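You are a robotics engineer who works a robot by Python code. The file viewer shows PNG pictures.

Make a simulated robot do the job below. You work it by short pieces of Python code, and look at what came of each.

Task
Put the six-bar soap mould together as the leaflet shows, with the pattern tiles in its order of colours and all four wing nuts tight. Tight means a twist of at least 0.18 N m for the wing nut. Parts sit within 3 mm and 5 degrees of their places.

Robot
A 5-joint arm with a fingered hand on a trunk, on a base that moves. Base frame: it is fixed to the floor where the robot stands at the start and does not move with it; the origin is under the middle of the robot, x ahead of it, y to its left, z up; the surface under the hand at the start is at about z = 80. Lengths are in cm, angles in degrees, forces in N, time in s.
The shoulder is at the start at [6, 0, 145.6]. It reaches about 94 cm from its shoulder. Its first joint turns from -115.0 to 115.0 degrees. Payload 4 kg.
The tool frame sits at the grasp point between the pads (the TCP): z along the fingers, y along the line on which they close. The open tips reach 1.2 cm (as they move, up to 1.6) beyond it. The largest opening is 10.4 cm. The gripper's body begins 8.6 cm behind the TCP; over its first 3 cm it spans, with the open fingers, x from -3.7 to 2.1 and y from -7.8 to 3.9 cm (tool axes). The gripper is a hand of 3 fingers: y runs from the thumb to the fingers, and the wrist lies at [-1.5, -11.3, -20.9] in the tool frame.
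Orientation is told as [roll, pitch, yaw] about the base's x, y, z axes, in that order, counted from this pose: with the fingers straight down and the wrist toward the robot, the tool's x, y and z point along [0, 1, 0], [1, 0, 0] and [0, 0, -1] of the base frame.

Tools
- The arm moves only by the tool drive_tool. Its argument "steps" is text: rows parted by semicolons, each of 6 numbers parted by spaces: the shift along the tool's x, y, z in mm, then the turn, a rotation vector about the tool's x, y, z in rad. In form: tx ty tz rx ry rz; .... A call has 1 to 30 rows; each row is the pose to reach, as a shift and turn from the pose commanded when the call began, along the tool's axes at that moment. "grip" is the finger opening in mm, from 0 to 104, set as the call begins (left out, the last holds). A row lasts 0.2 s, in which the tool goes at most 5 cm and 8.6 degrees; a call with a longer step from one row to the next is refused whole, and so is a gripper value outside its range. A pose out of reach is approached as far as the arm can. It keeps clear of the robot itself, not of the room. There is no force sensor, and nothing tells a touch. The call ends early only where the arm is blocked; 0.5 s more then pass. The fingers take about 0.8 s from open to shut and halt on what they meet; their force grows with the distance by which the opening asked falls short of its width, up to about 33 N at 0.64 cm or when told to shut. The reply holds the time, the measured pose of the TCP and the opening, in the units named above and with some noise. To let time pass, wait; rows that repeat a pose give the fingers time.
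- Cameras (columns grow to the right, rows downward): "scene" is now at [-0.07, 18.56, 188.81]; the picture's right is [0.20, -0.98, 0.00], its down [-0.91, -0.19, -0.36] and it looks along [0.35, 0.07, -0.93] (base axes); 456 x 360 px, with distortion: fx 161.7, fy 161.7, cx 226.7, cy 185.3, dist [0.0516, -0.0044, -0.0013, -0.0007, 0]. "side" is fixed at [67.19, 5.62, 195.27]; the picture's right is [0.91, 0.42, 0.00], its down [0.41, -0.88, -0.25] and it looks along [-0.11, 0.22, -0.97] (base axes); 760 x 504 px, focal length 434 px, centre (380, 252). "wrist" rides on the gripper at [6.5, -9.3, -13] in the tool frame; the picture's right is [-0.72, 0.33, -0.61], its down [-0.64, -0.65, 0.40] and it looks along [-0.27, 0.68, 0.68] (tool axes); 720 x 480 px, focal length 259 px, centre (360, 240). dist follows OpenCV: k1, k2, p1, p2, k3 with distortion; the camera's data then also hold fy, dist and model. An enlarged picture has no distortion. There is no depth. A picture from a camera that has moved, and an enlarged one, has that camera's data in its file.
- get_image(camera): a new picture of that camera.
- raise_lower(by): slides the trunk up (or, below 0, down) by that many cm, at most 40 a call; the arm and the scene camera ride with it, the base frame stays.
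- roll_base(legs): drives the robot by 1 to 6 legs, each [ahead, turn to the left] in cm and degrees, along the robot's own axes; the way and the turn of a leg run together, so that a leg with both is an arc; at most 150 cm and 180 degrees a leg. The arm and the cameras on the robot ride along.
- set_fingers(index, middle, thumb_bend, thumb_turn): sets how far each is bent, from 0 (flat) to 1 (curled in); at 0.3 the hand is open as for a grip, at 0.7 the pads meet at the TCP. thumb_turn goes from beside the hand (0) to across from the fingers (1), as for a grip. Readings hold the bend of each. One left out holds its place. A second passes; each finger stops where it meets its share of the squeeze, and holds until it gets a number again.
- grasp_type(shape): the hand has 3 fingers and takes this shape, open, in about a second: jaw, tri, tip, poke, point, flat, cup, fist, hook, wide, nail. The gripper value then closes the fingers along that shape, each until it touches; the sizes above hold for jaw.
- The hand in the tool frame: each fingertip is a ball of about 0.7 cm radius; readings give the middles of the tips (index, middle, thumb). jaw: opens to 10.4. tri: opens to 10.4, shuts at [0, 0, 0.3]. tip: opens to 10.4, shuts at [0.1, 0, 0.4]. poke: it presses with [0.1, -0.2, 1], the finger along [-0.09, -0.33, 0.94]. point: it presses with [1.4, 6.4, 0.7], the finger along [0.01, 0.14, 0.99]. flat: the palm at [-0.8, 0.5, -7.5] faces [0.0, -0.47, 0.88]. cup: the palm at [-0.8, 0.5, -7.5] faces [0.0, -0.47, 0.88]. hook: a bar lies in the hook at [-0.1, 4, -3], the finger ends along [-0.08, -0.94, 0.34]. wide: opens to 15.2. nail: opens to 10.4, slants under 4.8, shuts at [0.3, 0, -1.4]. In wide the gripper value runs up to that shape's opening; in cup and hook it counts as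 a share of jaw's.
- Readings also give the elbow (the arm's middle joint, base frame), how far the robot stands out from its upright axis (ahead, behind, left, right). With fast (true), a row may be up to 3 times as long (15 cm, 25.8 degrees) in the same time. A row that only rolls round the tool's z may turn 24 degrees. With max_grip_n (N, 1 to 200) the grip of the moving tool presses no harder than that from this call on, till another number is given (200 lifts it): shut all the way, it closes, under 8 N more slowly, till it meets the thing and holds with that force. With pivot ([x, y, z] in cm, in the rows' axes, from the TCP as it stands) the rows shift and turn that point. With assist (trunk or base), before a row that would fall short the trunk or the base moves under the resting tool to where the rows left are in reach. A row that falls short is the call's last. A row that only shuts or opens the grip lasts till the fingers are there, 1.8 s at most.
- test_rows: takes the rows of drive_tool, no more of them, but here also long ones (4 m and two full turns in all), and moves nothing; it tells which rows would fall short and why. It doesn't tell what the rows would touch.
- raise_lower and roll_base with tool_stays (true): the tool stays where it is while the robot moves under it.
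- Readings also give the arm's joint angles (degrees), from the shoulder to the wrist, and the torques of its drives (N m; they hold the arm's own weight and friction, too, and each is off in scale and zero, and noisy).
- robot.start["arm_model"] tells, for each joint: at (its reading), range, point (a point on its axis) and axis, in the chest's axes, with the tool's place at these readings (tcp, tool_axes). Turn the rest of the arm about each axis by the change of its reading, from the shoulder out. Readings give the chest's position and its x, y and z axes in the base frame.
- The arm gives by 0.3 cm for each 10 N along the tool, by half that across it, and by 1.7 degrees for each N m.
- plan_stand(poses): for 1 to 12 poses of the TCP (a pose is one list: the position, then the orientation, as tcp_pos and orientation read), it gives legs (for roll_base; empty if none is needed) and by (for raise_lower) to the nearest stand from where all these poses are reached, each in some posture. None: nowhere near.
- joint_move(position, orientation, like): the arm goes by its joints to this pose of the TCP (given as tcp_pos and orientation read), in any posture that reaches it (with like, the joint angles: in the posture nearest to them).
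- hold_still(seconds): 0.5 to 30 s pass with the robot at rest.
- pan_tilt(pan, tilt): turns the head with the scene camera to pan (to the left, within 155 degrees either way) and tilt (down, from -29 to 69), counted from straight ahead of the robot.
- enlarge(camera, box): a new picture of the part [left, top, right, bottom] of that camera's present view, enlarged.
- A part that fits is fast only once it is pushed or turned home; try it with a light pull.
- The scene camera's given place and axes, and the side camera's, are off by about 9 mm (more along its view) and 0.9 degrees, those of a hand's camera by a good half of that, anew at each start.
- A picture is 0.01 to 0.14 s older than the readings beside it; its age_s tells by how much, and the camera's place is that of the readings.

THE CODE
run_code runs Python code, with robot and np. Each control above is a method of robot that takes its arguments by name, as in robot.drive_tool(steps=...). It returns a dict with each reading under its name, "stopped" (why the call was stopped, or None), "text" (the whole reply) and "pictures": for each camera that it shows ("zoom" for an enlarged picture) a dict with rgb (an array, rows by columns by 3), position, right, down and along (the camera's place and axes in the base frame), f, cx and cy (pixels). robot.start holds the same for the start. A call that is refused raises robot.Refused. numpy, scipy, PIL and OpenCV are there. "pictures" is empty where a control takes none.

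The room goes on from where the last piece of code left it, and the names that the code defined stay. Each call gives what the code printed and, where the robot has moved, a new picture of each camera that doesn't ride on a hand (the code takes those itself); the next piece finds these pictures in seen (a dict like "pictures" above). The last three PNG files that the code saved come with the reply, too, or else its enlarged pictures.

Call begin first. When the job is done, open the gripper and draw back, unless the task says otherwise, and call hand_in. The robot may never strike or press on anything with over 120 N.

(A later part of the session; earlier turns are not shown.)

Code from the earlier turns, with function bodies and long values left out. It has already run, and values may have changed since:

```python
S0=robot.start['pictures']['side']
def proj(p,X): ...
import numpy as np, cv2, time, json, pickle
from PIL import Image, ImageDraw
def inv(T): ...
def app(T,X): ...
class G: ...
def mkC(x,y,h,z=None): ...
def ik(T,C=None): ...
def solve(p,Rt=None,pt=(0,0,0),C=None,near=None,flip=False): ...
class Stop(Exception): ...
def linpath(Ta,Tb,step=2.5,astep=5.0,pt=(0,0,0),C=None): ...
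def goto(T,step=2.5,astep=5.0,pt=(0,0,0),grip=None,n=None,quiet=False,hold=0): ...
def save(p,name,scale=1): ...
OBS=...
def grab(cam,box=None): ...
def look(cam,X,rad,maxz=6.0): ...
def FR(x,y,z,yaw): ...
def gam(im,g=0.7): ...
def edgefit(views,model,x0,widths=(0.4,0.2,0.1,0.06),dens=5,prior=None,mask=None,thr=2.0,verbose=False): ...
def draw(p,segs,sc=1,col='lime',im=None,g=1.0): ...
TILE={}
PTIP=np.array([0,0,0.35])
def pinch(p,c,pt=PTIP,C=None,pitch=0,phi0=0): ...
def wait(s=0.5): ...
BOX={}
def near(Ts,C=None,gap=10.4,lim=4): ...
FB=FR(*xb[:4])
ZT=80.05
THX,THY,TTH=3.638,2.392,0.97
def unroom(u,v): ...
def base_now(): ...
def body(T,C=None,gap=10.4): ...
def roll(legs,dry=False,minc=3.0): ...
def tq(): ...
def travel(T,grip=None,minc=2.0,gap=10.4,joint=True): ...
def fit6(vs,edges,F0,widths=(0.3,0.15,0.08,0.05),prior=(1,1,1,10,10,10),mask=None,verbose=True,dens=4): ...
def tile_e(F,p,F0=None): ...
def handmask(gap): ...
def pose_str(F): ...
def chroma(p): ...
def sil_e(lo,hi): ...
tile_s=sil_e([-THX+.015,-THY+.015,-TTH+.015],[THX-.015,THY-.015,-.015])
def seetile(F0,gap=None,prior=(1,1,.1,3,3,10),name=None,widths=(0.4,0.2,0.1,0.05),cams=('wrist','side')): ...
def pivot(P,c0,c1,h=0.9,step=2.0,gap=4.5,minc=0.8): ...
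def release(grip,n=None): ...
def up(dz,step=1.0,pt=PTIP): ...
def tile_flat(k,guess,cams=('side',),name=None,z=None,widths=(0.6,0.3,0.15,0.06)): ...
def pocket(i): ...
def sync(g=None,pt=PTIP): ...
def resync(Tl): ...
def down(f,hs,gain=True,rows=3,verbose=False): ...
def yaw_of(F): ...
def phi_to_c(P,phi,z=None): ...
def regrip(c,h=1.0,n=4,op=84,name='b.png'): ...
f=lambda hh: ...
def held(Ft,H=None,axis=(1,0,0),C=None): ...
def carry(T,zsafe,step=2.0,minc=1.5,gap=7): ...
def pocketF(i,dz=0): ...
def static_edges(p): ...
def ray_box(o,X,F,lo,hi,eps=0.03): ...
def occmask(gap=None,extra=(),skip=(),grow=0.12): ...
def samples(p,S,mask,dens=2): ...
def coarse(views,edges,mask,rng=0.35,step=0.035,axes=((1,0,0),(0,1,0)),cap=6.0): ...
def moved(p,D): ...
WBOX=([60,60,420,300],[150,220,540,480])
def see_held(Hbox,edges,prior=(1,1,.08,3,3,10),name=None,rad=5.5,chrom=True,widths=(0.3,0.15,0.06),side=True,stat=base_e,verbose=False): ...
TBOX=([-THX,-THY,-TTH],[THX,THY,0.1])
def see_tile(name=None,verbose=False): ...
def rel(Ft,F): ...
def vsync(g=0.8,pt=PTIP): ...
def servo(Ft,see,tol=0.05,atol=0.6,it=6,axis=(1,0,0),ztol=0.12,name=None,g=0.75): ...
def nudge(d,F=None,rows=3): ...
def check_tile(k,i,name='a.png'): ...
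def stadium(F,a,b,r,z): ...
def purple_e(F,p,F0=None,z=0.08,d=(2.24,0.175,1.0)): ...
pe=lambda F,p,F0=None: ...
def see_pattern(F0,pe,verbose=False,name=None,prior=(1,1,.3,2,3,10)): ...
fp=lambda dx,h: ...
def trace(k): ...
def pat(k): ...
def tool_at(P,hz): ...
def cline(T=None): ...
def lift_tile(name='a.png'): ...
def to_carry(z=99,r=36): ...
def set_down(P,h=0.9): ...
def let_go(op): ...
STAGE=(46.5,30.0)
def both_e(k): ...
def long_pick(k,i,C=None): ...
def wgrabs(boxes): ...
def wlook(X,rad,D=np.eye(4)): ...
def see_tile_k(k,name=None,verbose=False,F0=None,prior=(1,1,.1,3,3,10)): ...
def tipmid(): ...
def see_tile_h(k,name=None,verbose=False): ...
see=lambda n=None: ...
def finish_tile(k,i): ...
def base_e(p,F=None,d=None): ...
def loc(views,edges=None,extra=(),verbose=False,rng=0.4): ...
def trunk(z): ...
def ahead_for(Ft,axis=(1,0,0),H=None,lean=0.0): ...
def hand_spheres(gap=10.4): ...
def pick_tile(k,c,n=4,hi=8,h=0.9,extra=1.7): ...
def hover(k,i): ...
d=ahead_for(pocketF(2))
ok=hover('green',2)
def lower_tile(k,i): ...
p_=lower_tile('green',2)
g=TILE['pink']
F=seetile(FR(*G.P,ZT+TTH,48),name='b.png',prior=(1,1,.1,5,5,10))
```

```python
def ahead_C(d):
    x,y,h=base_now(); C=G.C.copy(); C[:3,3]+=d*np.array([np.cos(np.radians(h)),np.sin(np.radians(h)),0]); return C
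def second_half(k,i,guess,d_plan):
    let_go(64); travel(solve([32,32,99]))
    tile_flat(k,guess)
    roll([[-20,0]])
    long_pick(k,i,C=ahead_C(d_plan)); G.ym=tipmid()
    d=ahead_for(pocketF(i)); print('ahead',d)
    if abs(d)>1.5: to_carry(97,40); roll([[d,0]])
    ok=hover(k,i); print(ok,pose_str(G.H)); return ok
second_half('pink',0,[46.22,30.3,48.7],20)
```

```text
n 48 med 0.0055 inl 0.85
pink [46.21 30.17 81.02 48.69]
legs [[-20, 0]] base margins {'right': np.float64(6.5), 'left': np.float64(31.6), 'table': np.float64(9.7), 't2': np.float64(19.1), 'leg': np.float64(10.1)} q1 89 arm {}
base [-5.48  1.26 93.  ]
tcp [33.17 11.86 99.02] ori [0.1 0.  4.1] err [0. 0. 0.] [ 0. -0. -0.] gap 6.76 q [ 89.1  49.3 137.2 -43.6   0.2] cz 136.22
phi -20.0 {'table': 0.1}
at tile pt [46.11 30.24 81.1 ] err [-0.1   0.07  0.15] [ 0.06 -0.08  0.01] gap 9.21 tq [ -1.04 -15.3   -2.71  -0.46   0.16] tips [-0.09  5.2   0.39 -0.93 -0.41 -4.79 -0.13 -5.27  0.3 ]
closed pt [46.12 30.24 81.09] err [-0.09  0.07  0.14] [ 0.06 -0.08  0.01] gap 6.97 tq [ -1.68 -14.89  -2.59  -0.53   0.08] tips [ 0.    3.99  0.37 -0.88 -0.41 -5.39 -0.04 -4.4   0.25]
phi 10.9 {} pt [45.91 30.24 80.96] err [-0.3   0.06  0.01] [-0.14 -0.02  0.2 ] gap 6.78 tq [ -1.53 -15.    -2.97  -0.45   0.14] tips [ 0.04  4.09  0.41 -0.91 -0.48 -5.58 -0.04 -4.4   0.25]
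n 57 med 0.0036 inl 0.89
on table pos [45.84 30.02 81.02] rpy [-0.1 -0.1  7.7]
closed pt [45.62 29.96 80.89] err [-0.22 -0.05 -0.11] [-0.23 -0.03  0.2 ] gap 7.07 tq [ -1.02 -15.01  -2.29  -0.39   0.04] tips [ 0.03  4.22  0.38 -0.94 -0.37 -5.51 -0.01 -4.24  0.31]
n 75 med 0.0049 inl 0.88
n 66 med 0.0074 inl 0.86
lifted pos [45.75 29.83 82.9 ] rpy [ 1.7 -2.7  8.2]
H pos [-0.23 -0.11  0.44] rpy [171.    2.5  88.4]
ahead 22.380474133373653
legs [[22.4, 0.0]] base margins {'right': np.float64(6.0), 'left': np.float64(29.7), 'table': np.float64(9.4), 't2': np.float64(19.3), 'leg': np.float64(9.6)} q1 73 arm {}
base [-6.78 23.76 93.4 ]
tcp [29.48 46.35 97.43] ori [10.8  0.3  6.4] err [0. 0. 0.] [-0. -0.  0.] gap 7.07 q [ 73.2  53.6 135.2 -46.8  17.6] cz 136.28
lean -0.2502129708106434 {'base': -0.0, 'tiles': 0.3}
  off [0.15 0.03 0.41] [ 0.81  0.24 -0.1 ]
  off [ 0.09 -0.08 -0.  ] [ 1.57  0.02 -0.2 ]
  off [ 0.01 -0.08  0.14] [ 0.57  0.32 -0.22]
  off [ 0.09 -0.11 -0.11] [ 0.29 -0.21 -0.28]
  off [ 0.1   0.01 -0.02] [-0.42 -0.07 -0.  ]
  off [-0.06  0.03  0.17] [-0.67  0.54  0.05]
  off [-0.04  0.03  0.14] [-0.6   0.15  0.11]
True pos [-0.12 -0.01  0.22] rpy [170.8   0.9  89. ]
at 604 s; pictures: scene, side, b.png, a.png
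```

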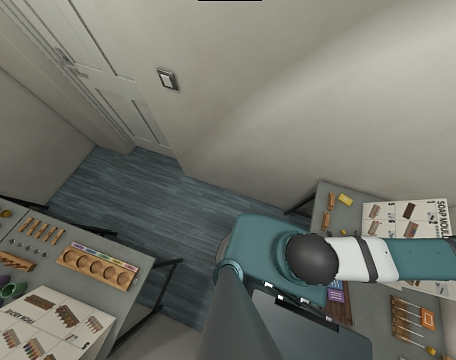

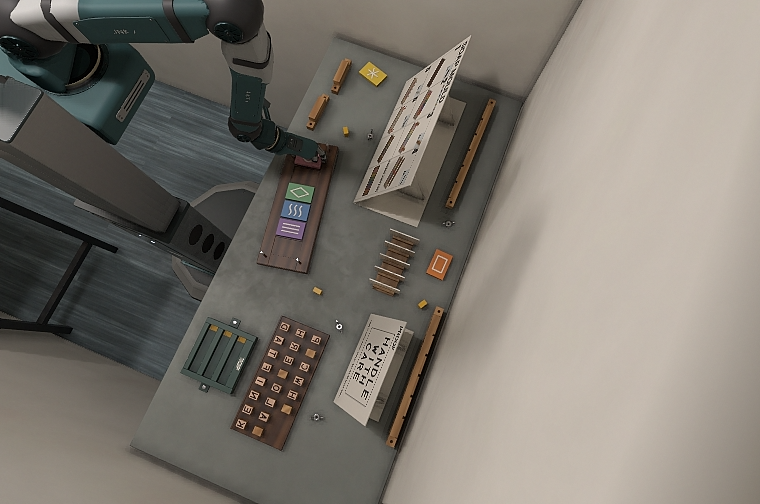

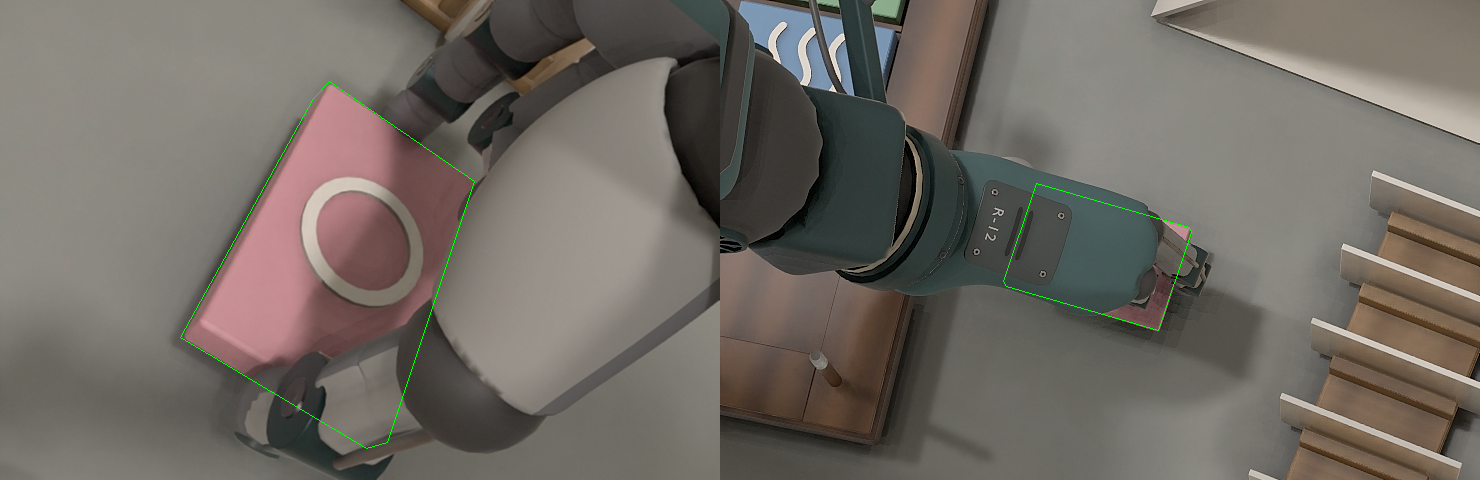

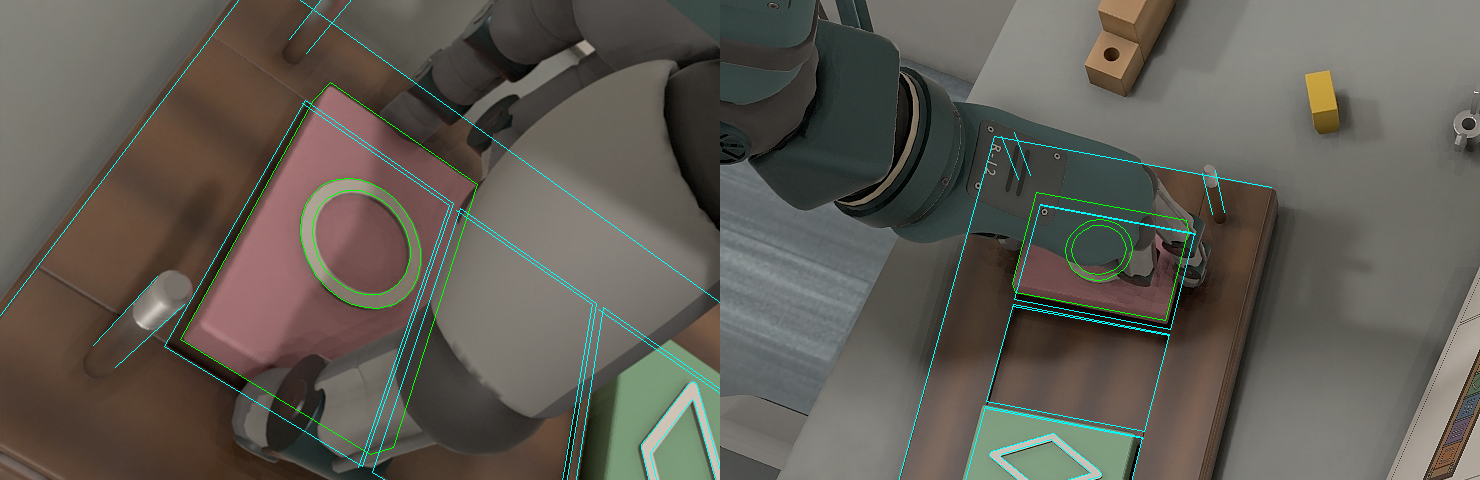

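```python
def see_tile_h(k,name=None,verbose=False):
    vs=wgrabs(WBOX); G.H[1,3]=G.ym; F0=G.Tp@G.H
    D=loc(vs,extra=[(F0,*TBOX)],verbose=verbose); G.Tv=D@G.Tp; F0=D@F0
    ws=[wlook(F0[:3,3],5.5,D),look('side',F0[:3,3],5.5)]
    vs=[ws[0],chroma(ws[0]),ws[1],chroma(ws[1])]; vs[1]['sil']=True; vs[3]['sil']=True
    pe=pat(k); e=lambda F,p,F0=None: tile_s(F,p,F0) if p.get('sil') else pe(F,p); m=occmask(skip=(k,))
    F0[:3,3]+=coarse(vs[:2],lambda p:e(F0,p),m,rng=0.6,step=0.04,cap=12,axes=(F0[:3,1],F0[:3,2]))
    F=fit6(vs[:2],e,F0,mask=m,prior=(0.001,1,1,1,0.15,10),widths=(0.12,0.08,0.05),verbose=verbose,dens=5)
    # along the wrist camera's line of sight, by the side view
    los=F[:3,3]-ws[0]['position']; los/=np.linalg.norm(los)
    def sh(x): F2=F.copy(); F2[:3,3]+=los*x[0]; return F2
    try: s=edgefit(vs[2:],lambda x,p:e(sh(x),p,F),[0.0],widths=(0.2,0.12,0.08),dens=8,mask=m,prior=[0.06],verbose=verbose)[0]
    except Exception: s=0
    G.los=s; F=sh([s]); G.H=inv(G.Tv)@F
    if name: save(np.hstack([np.array(draw(p,base_e(p),col='cyan',im=draw(p,tile_s(F,p)+pe(F,p),1,g=0.7)))[:480] for p in ws]),name)
    return F
F=see_tile_h('pink','a.png',True); print(G.los,*rel(pocketF(0),F),pose_str(G.H))
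```

```text
n 350 med 0.0171 inl 0.9
n 132 med 0.0058 inl 0.89
n 101 med 0.0354 inl 0.59
0.06160482964042394 [-0.    0.01  0.59] [-0.54  0.27  0.04] pos [-0.14  0.02  0.27] rpy [170.9   0.8  89. ]
at 604 s; pictures: a.png
```

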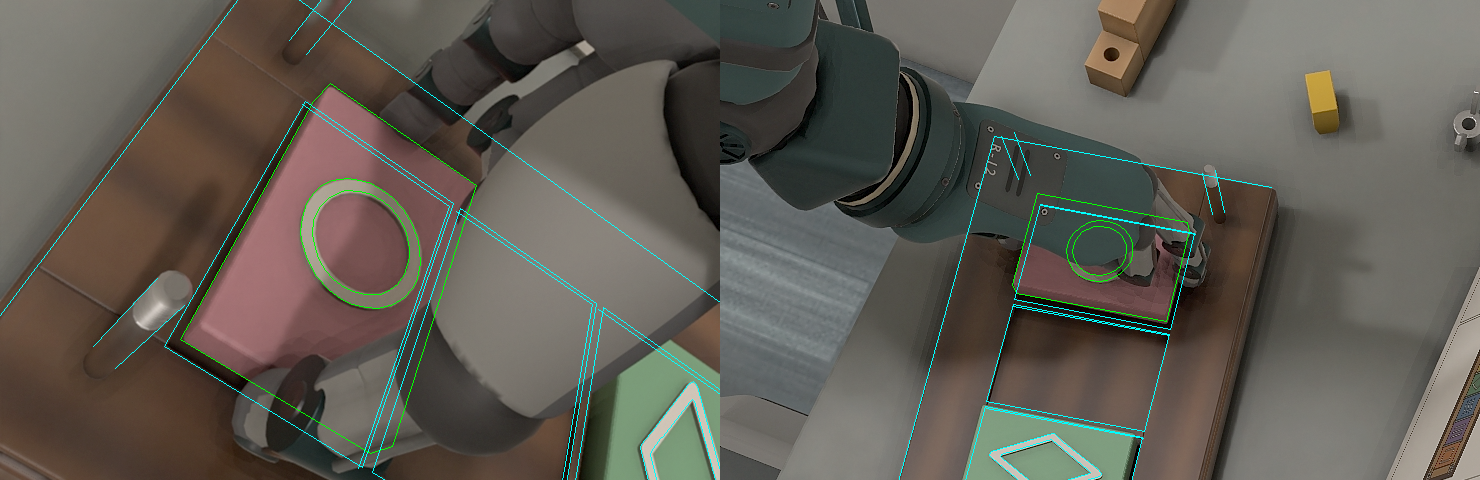

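```python
p_=lower_tile('pink',0)
if p_[2]<0.22 and np.abs(p_[:2]).max()<0.13: finish_tile('pink',0)
```

```text
0 [-0.01  0.02  0.62] [-0.67  0.44  0.05] dtq [-0.18 -0.    0.01  0.03 -0.01]
1 [-0.03  0.02  0.41] [-0.77  0.52 -0.03] dtq [-0.06 -0.35  0.07 -0.05 -0.02]
2 [ 0.07 -0.12  0.1 ] [-0.76  0.41  0.05] dtq [-0.03  0.45 -0.47 -0.04  0.05]
open pt [25.91 47.89 83.01] err [0.05 0.03 0.02] [-0.23  0.29  0.16] gap 8.18 tq [ -1.39 -11.83   0.36  -0.4    0.1 ] tips [ 0.02  4.85  0.39 -0.95 -0.33 -4.75  0.02 -4.97  0.32]
pink seat [-0.01  0.03 -0.02] [ 1.4  -0.23 -0.06]
at 611 s; pictures: scene, side, b.png, a.png
```

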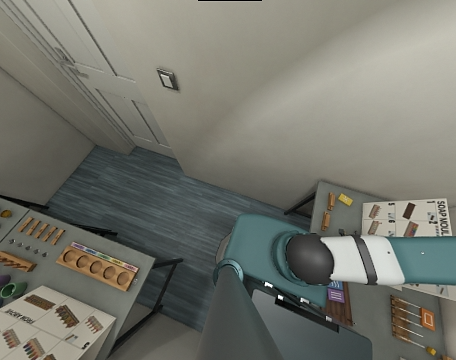

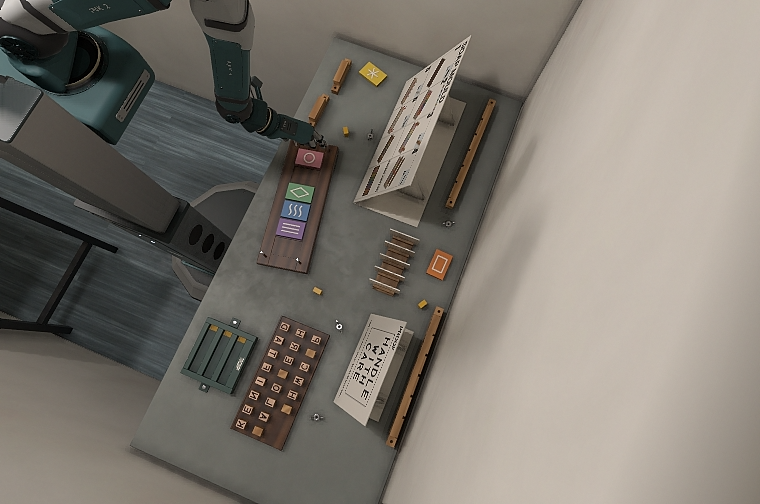

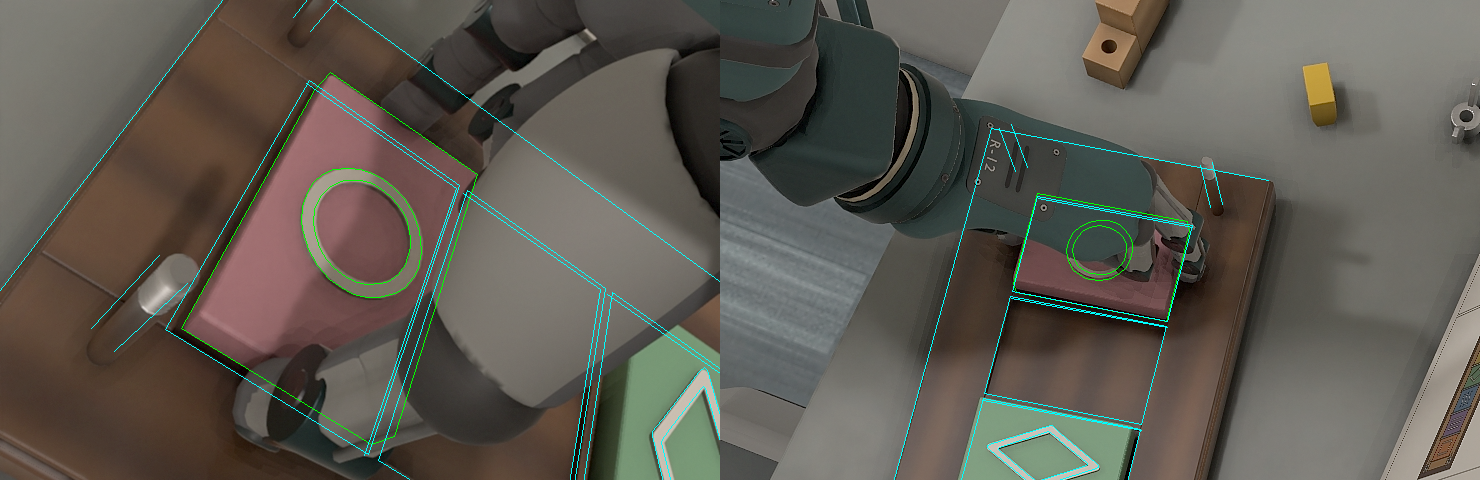

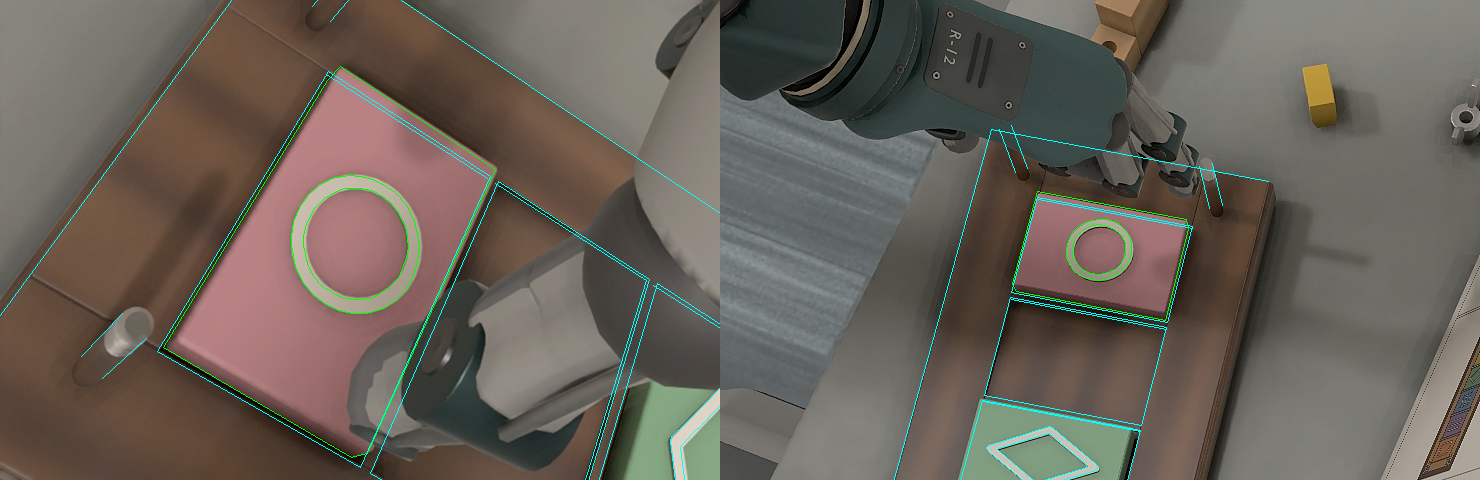

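```python
to_carry(97,40)
g=TILE['yellow']; TILE['yellow'][3]+=180
pick_tile('yellow',g[3]-90,extra=1.5)
lift_tile()
carry(tool_at([30,50],ZT+11),ZT+11)
set_down(STAGE)
pivot(G.P,G.c,-43)
F=seetile(FR(*G.P,ZT+TTH,47),name='b.png',prior=(1,1,.1,5,5,10)); print(pose_str(F))
```

```text
phi -15.5 {'table': 0.1}
at tile pt [29.64 81.6  81.09] err [-0.04  0.09  0.13] [ 0.09 -0.04  0.17] gap 6.23 tq [ -1.26 -16.01  -3.68  -0.37   0.07] tips [ 0.03  3.81  0.5  -0.95 -0.33 -4.75  0.09 -3.95  0.34]
closed pt [29.64 81.6  81.08] err [-0.04  0.09  0.12] [ 0.09 -0.04  0.17] gap 4.4 tq [ -1.57 -16.15  -4.02  -0.5    0.17] tips [ 0.01  2.84  0.42 -0.98 -0.34 -5.4  -0.07 -3.13  0.22]
n 92 med 0.0103 inl 0.89
lifted pos [29.65 81.38 82.89] rpy [ -1.8  -1.3 164.5] gap 4.4
down pt [46.56 30.12 81.08] err [0.06 0.12 0.13] [-0.01 -0.    0.19] gap 4.42 tq [ -1.37 -13.93  -1.68  -0.22   0.11] tips [-0.07  2.72  0.3  -0.98 -0.34 -5.4  -0.07 -3.13  0.22]
phi 37.5 {} pt [46.49 30.12 80.86] err [-0.01  0.12 -0.09] [ 0.36  0.07 -0.1 ] gap 4.34 tq [ -1.1  -13.28  -1.31  -0.49  -0.02] tips [-0.01  2.83  0.42 -0.89 -0.24 -5.51 -0.07 -3.13  0.22]
n 75 med 0.0056 inl 0.88
pos [46.36 30.17 81.14] rpy [ 9.2  0.4 49.1]
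at 646 s; pictures: scene, side, a.png, b.png
```

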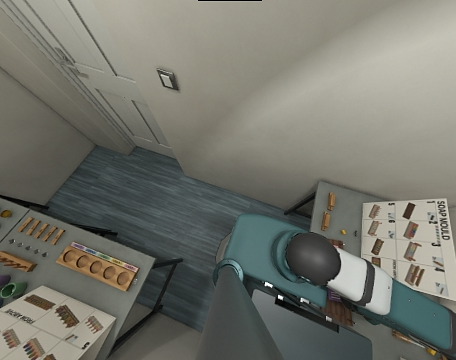

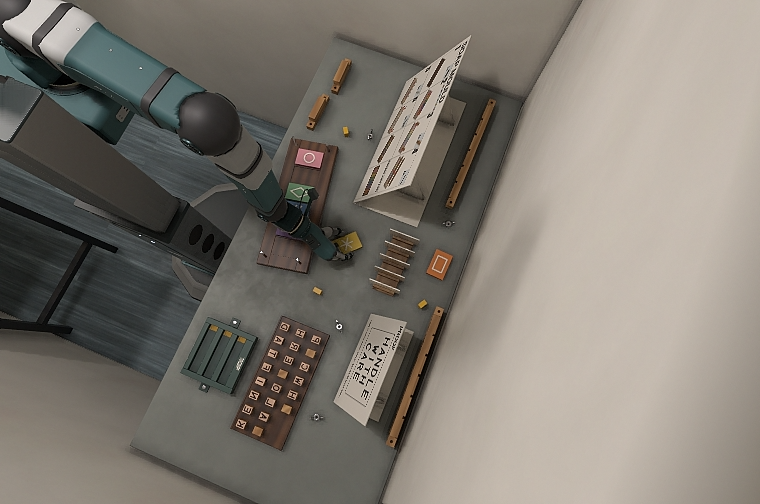

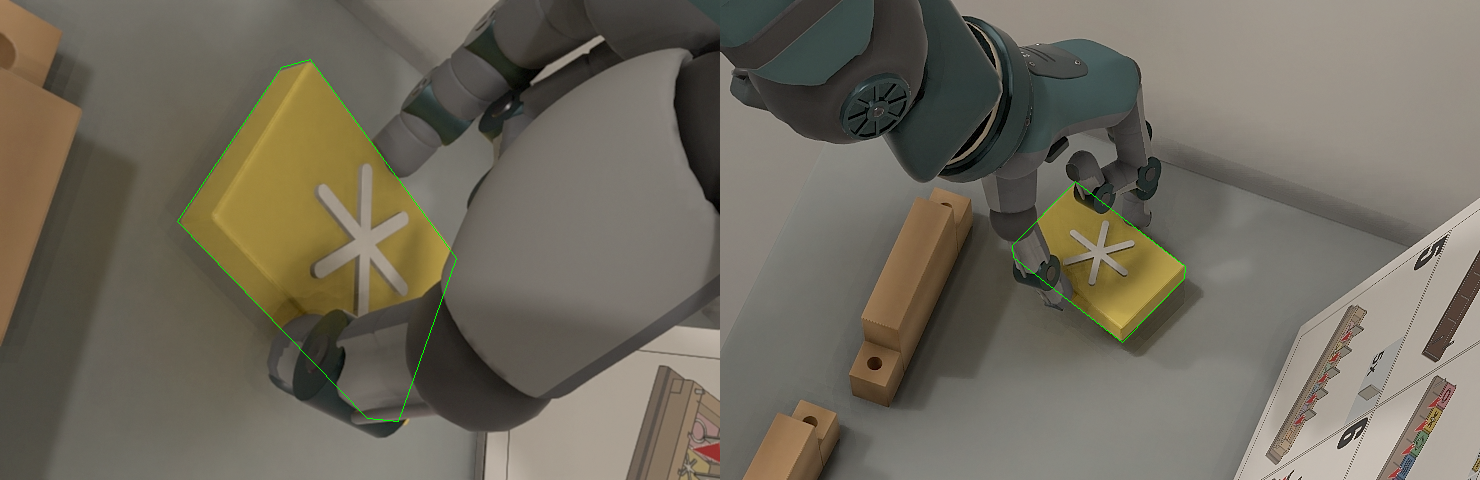

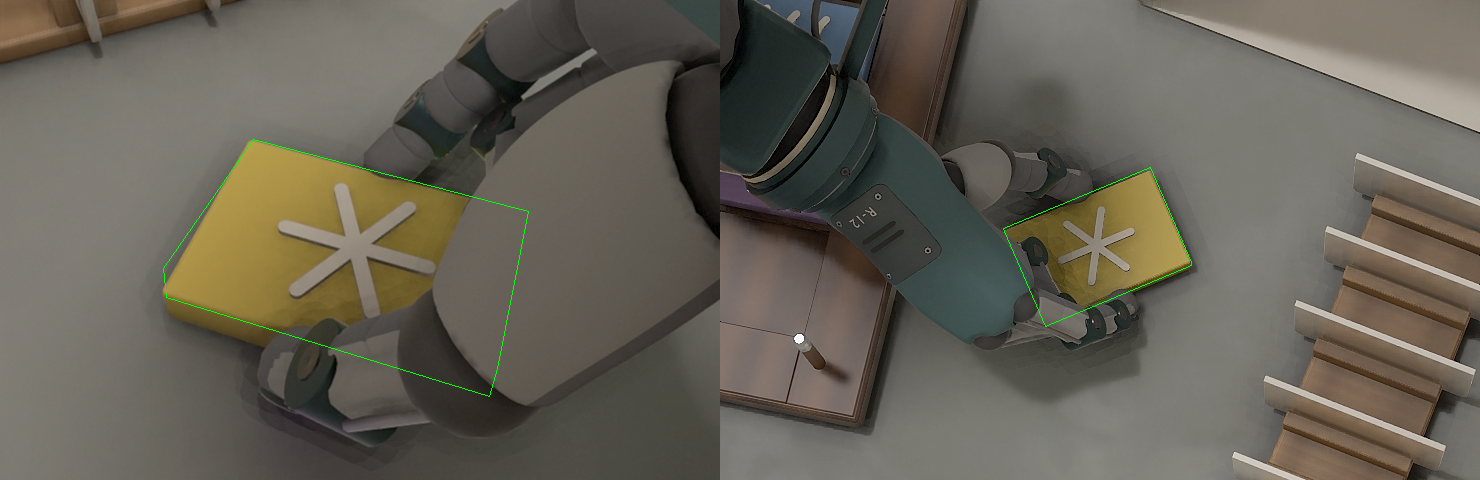

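```python
ok=second_half('yellow',1,[46.3,30.2,48.5],14)
```

```text
n 45 med 0.0045 inl 0.93
yellow [46.29 30.25 81.02 48.92]
legs [[-20, 0]] base margins {'right': np.float64(8.5), 'left': np.float64(29.6), 'table': np.float64(9.6), 't2': np.float64(19.3), 'leg': np.float64(11.7)} q1 93 arm {}
base [-5.6   3.82 93.8 ]
tcp [33.34 11.95 98.82] ori [ 0.1 -0.1  0.7] err [0. 0. 0.] [ 0. -0.  0.] gap 6.46 q [ 92.7  49.6 136.9 -43.5   0.2] cz 136.19
phi -22.2 {'table': 0.1}
at tile pt [46.33 30.23 80.97] err [ 0.04 -0.02  0.02] [-0.12  0.17 -0.02] gap 8.95 tq [ -1.48 -14.76  -2.28  -0.54   0.1 ] tips [-0.02  5.18  0.45 -0.9  -0.4  -4.69  0.07 -5.31  0.31]
closed pt [46.33 30.23 80.96] err [ 0.04 -0.02  0.01] [-0.12  0.17 -0.02] gap 6.78 tq [ -1.65 -14.92  -2.29  -0.46   0.05] tips [ 0.08  3.9   0.36 -0.88 -0.4  -5.43  0.04 -4.47  0.3 ]
phi 8.8 {} pt [46.26 30.19 81.11] err [-0.03 -0.06  0.16] [-0.05  0.3   0.29] gap 6.66 tq [ -1.69 -14.76  -2.92  -0.39   0.15] tips [ 0.08  3.9   0.36 -0.86 -0.29 -5.53  0.04 -4.47  0.3 ]
n 62 med 0.0048 inl 0.85
on table pos [46.09 30.28 81.05] rpy [-0.1 -0.8  7.6]
closed pt [46.08 30.36 81.12] err [-0.01  0.09  0.12] [-0.12  0.29  0.39] gap 7.02 tq [ -1.11 -14.59  -3.12  -0.43   0.14] tips [ 0.03  4.16  0.37 -0.9  -0.5  -5.42 -0.01 -4.21  0.3 ]
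n 68 med 0.0047 inl 0.76
n 60 med 0.0062 inl 0.92
lifted pos [46.17 30.27 82.95] rpy [ 1.9 -1.4  7.7]
H pos [-0.04 -0.08  0.6 ] rpy [173.1   1.6  89.8]
ahead 15.510157190067632
legs [[15.5, 0.0]] base margins {'right': np.float64(8.5), 'left': np.float64(34.0), 'table': np.float64(9.4), 't2': np.float64(19.2), 'leg': np.float64(11.8)} q1 76 arm {}
base [-6.39 19.02 93.4 ]
tcp [30.36 39.53 97.52] ori [ 8.7 -0.2  6.6] err [0. 0. 0.] [ 0.  0. -0.] gap 7.03 q [ 75.7  53.3 135.3 -46.6  14.2] cz 136.21
lean 0.3878480681751887 {'base': 0.2, 'tiles': 0.4}
  off [ 0.19 -0.17  0.11] [-0.43 -0.11  0.38]
  off [0.13 0.1  0.01] [ 0.5  -0.05 -1.13]
  off [0.01 0.07 0.09] [ 0.16 -0.4   0.28]
  off [0.15 0.11 0.03] [-0.86 -0.27  0.06]
  off [0.06 0.02 0.07] [ 0.2  -0.35  1.08]
  off [ 0.1  -0.    0.03] [ 1.   -0.33  0.06]
  off [-0.01  0.01 -0.  ] [ 1.18  0.11 -0.6 ]
True pos [-0.08  0.01  0.55] rpy [173.4   1.9  89. ]
at 690 s; pictures: scene, side, b.png, a.png
```

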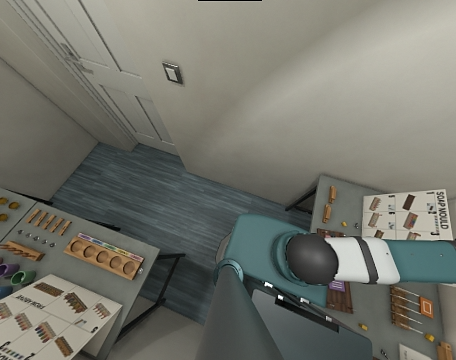

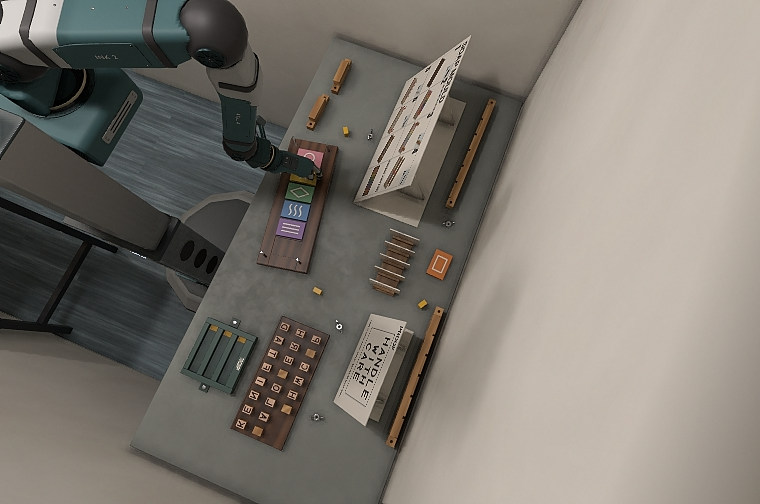

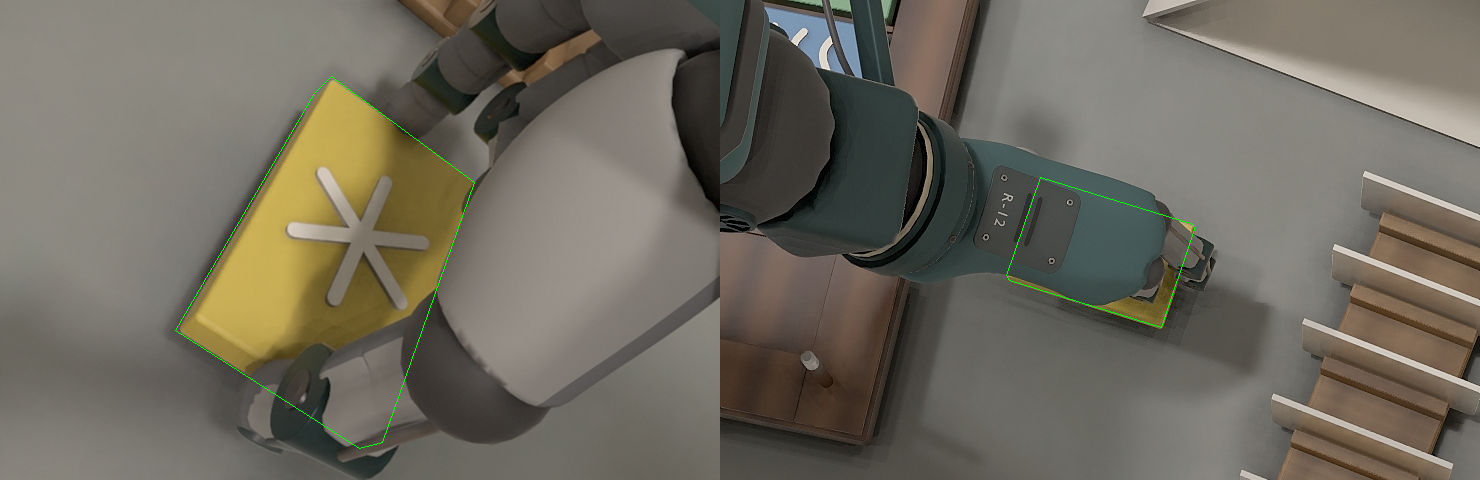

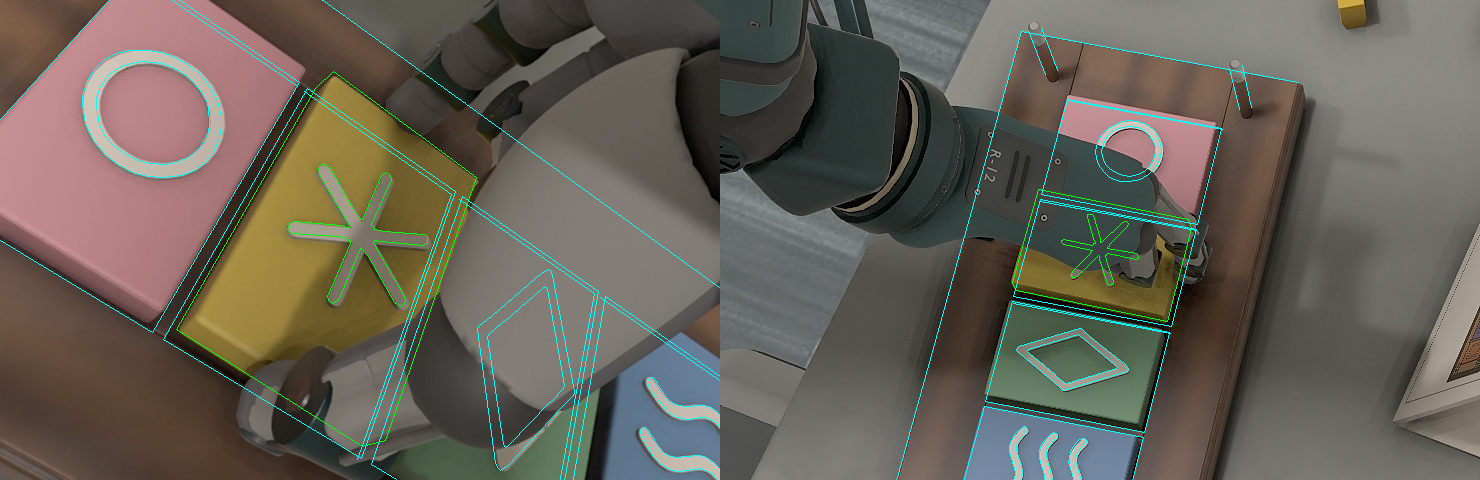

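```python
p_=lower_tile('yellow',1)
if p_[2]<0.22 and np.abs(p_[:2]).max()<0.13: finish_tile('yellow',1)
g=TILE['orange']
for C in (mkC(4,26,3.4,128),mkC(8,26,3.4,132),mkC(8,22,3.4,132),mkC(2,22,60,125)):
    for pi in (0,-6):
        try:
            T=pinch([g[0],g[1],ZT+0.9],g[3]-90,C=C,pitch=pi); print(C[:3,3],pi,round(G.phi,1),ik(T,C),near([T],C=C,gap=6.0))
        except Exception as e: print(e)
```

```text
0 [ 0.   -0.01  0.5 ] [ 1.    0.1  -0.27] dtq [ 0.07  0.    0.04 -0.04  0.04]
1 [-0.07 -0.03  0.37] [ 0.86  0.11 -0.3 ] dtq [-0.49  0.48  0.24  0.07 -0.  ]
2 [-0.07 -0.01  0.26] [ 0.75  0.09 -0.74] dtq [-0.4   0.35  0.64  0.04 -0.02]
3 [0.02 0.01 0.16] [ 0.83  0.05 -0.5 ] dtq [-0.15  0.16 -0.1   0.03 -0.02]
4 [0.02 0.01 0.07] [ 0.38 -0.13 -0.53] dtq [-0.22  1.06  0.27  0.09  0.01]
open pt [27.11 42.77 83.  ] err [-0.06  0.06 -0.08] [-0.22  0.4   0.16] gap 8.37 tq [ -0.94 -11.95   0.01  -0.51   0.09] tips [-0.04  4.77  0.41 -0.87 -0.35 -4.65  0.   -4.86  0.36]
yellow seat [-0.02 -0.04  0.04] [ 0.01 -2.69 -1.09]
[  4.  26. 128.] 0 4.9 [ -3.53  74.53  83.34 -15.15   8.16] {'back': 0.8, 'rack': 1.9, 'table': 0.2}
[  4.  26. 128.] -6 6.1 [ -3.49  75.    86.85 -25.19   8.87] {'back': 1.2, 'rack': 1.4, 'table': -0.2}
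[  8.  26. 132.] 0 5.3 [ -3.97  78.07  87.31 -22.7    8.72] {'back': 0.8, 'rack': 1.9, 'table': 0.2}
[  8.  26. 132.] -6 6.5 [ -3.93  79.1   90.07 -32.57   9.47] {'back': 1.2, 'rack': 1.4, 'table': -0.2}
[  8.  22. 132.] 0 8.1 [ -7.57  78.69  85.92 -22.35  13.26] {'back': 0.8, 'rack': 1.9, 'table': 0.2}
[  8.  22. 132.] -6 9.9 [ -7.51  79.77  88.69 -32.37  14.41] {'back': 1.2, 'rack': 1.4, 'table': -0.2}
[  2.  22. 125.] 0 4.0 [54.23 74.68 73.87 -5.74  6.71] {'back': 0.8, 'rack': 1.9, 'table': 0.2}
[  2.  22. 125.] -6 5.0 [ 54.26  74.39  78.39 -16.01   7.29] {'back': 1.2, 'rack': 1.4, 'table': -0.2}
at 698 s; pictures: scene, side, b.png, a.png
```

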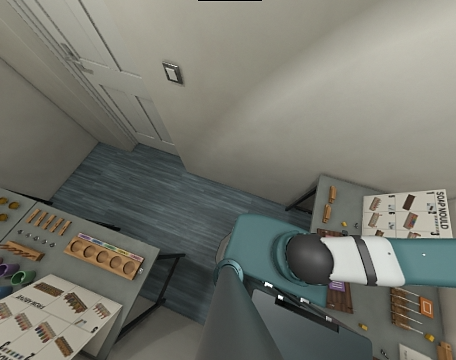

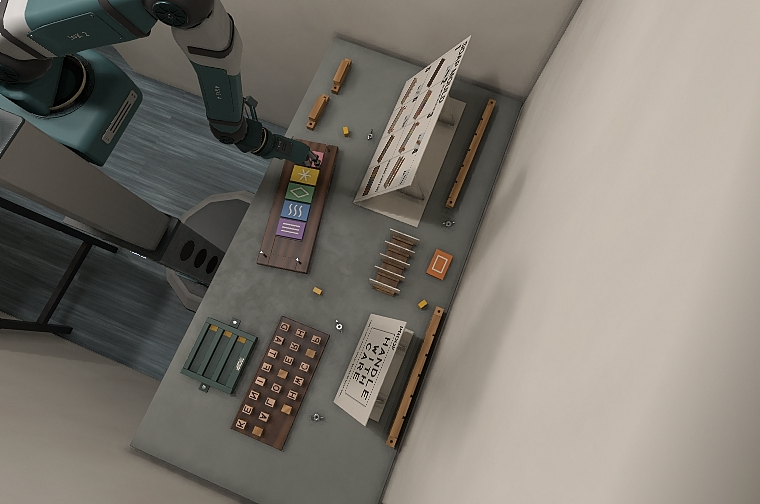

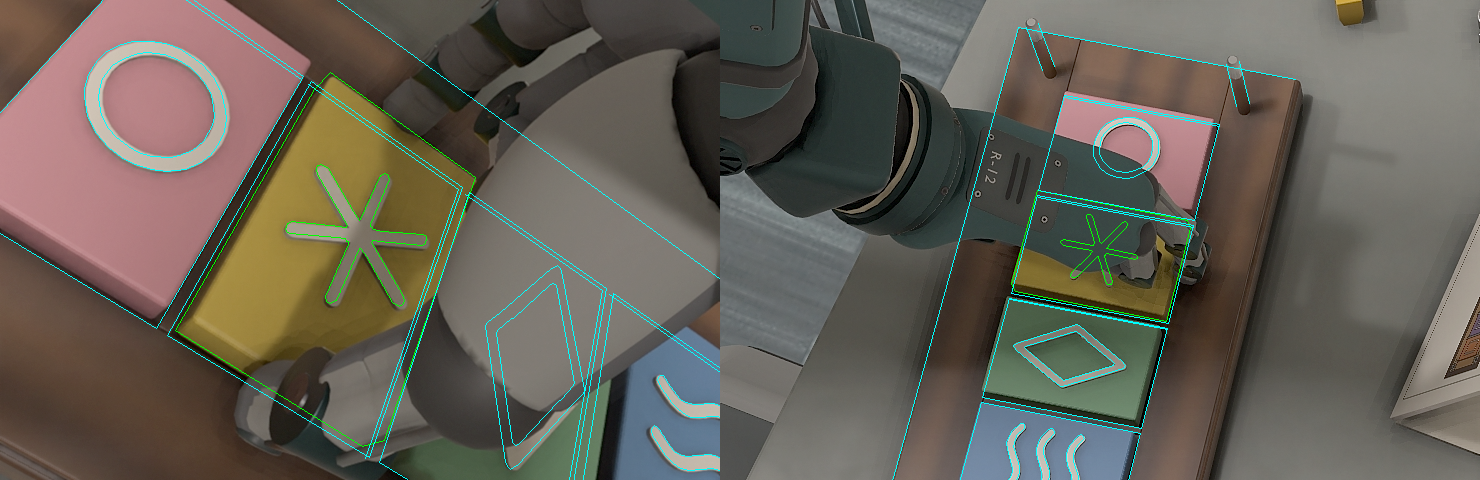

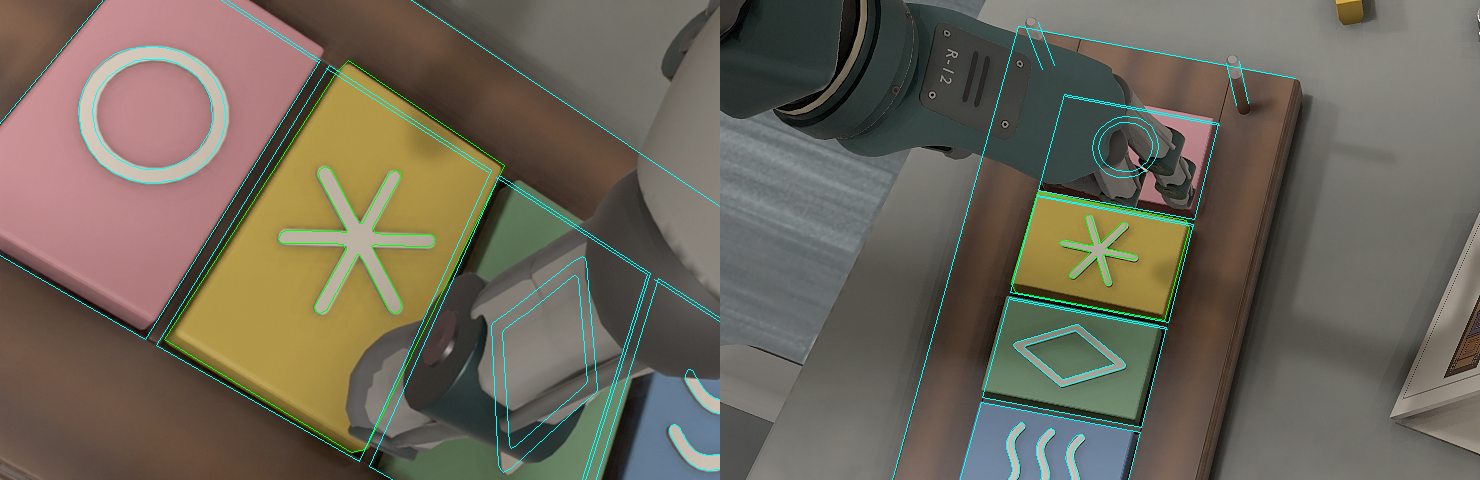

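```python
travel(solve([33,35,104])); trunk(129)
roll([[0,-68],[8,0]])
g=TILE['orange']; g0=g.copy(); TILE['orange'][0]-=0.15; TILE['orange'][2]=ZT+TTH
travel(solve([55,30,96]),grip=58,gap=6); sync()
T=pinch([66,35,ZT+12],0.4); print(near(linpath(G.Tc,T),gap=5.8)); goto(T); sync()
pick_tile('orange',g[3]-90,extra=1.0,hi=9)
lift_tile()
```

```text
legs [[0, -68], [8, 0]] base margins {'right': np.float64(23.8), 'left': np.float64(31.3), 'table': np.float64(9.5), 't2': np.float64(20.5), 'leg': np.float64(25.1)} q1 82 arm {}
base [ 0.61 22.26 25.7 ]
tcp [30.39 -8.39 96.52] ori [  0.1   0.5 -56.2] err [0. 0. 0.] [ 0.  0. -0.] gap 8.37 q [ 81.8  39.7 137.1 -33.3   0.2] cz 129.07
{'leaf': 0.7}
tcp [66.06 34.84 92.49] ori [5.2 0.1 0.6] err [ 0.06 -0.13  0.09] [-0.11  0.1   0.2 ] gap 5.8 q [ 18.4  58.4  96.5 -12.1   8.6] cz 129.07
phi 5.4 {'back': 1.0, 'rack': 1.8, 'table': 0.2}
Traceback (most recent call last):
  File "code74", line 6, in <module>
    pick_tile('orange',g[3]-90,extra=1.0,hi=9)
    ~~~~~~~~~^^^^^^^^^^^^^^^^^^^^^^^^^^^^^^^^^
  File "code64", line 20, in pick_tile
    travel(f(hi),grip=op*10,gap=op,minc=0.8); sync()
    ~~~~~~^^^^^^^^^^^^^^^^^^^^^^^^^^^^^^^^^^
Stop: travel too tight {'leaf': 0.7}
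at 714 s; pictures: scene, side
```

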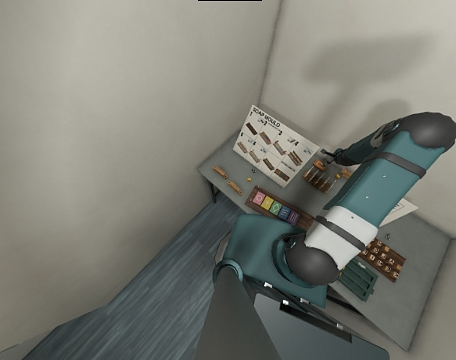

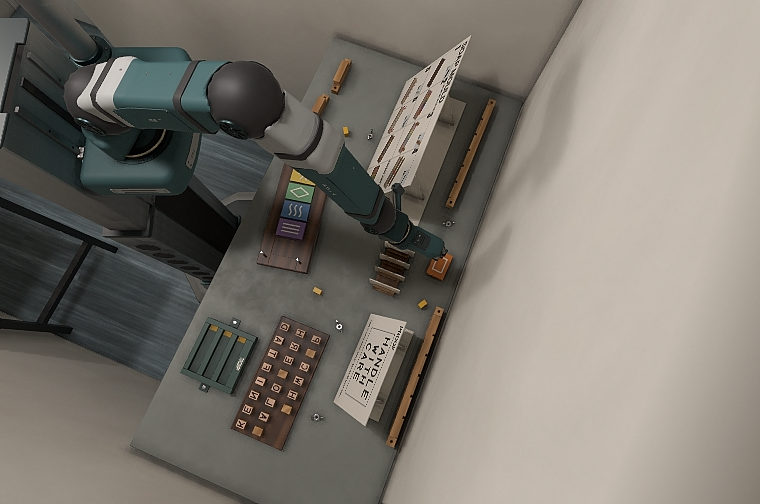

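```python
X=app(G.T,[6.6,-10.1,-13.5]); print(X)
p=look('side',X,9); 
P,R=body(G.T,gap=5.8)
im=draw(p,[(np.array(OBS['leaf'][0]),np.array(OBS['leaf'][2]))],1.5,g=0.7); d=ImageDraw.Draw(im)
for a,r_ in zip(P,R):
    uv=proj(p,a)*1.5; rr=r_*p['f']/((a-p['position'])@p['along'])*1.5; d.ellipse([uv[0]-rr,uv[1]-rr,uv[0]+rr,uv[1]+rr],outline='red')
im.save('a.png')
p=look('scene',X,10); save(gam(p['rgb']),'b.png',2)
s=grab('side'); a=np.asarray(S0['rgb']).astype(int); print(np.abs(s['rgb'][30:110,400:480].astype(int)-a[30:110,400:480]).mean())
save(np.hstack([s['rgb'][20:130,390:500],np.asarray(S0['rgb'])[20:130,390:500]]),'c.png',4)
```

```text
[ 55.93  40.08 106.55]
1.32078125
at 714 s; pictures: a.png, b.png, c.png
```

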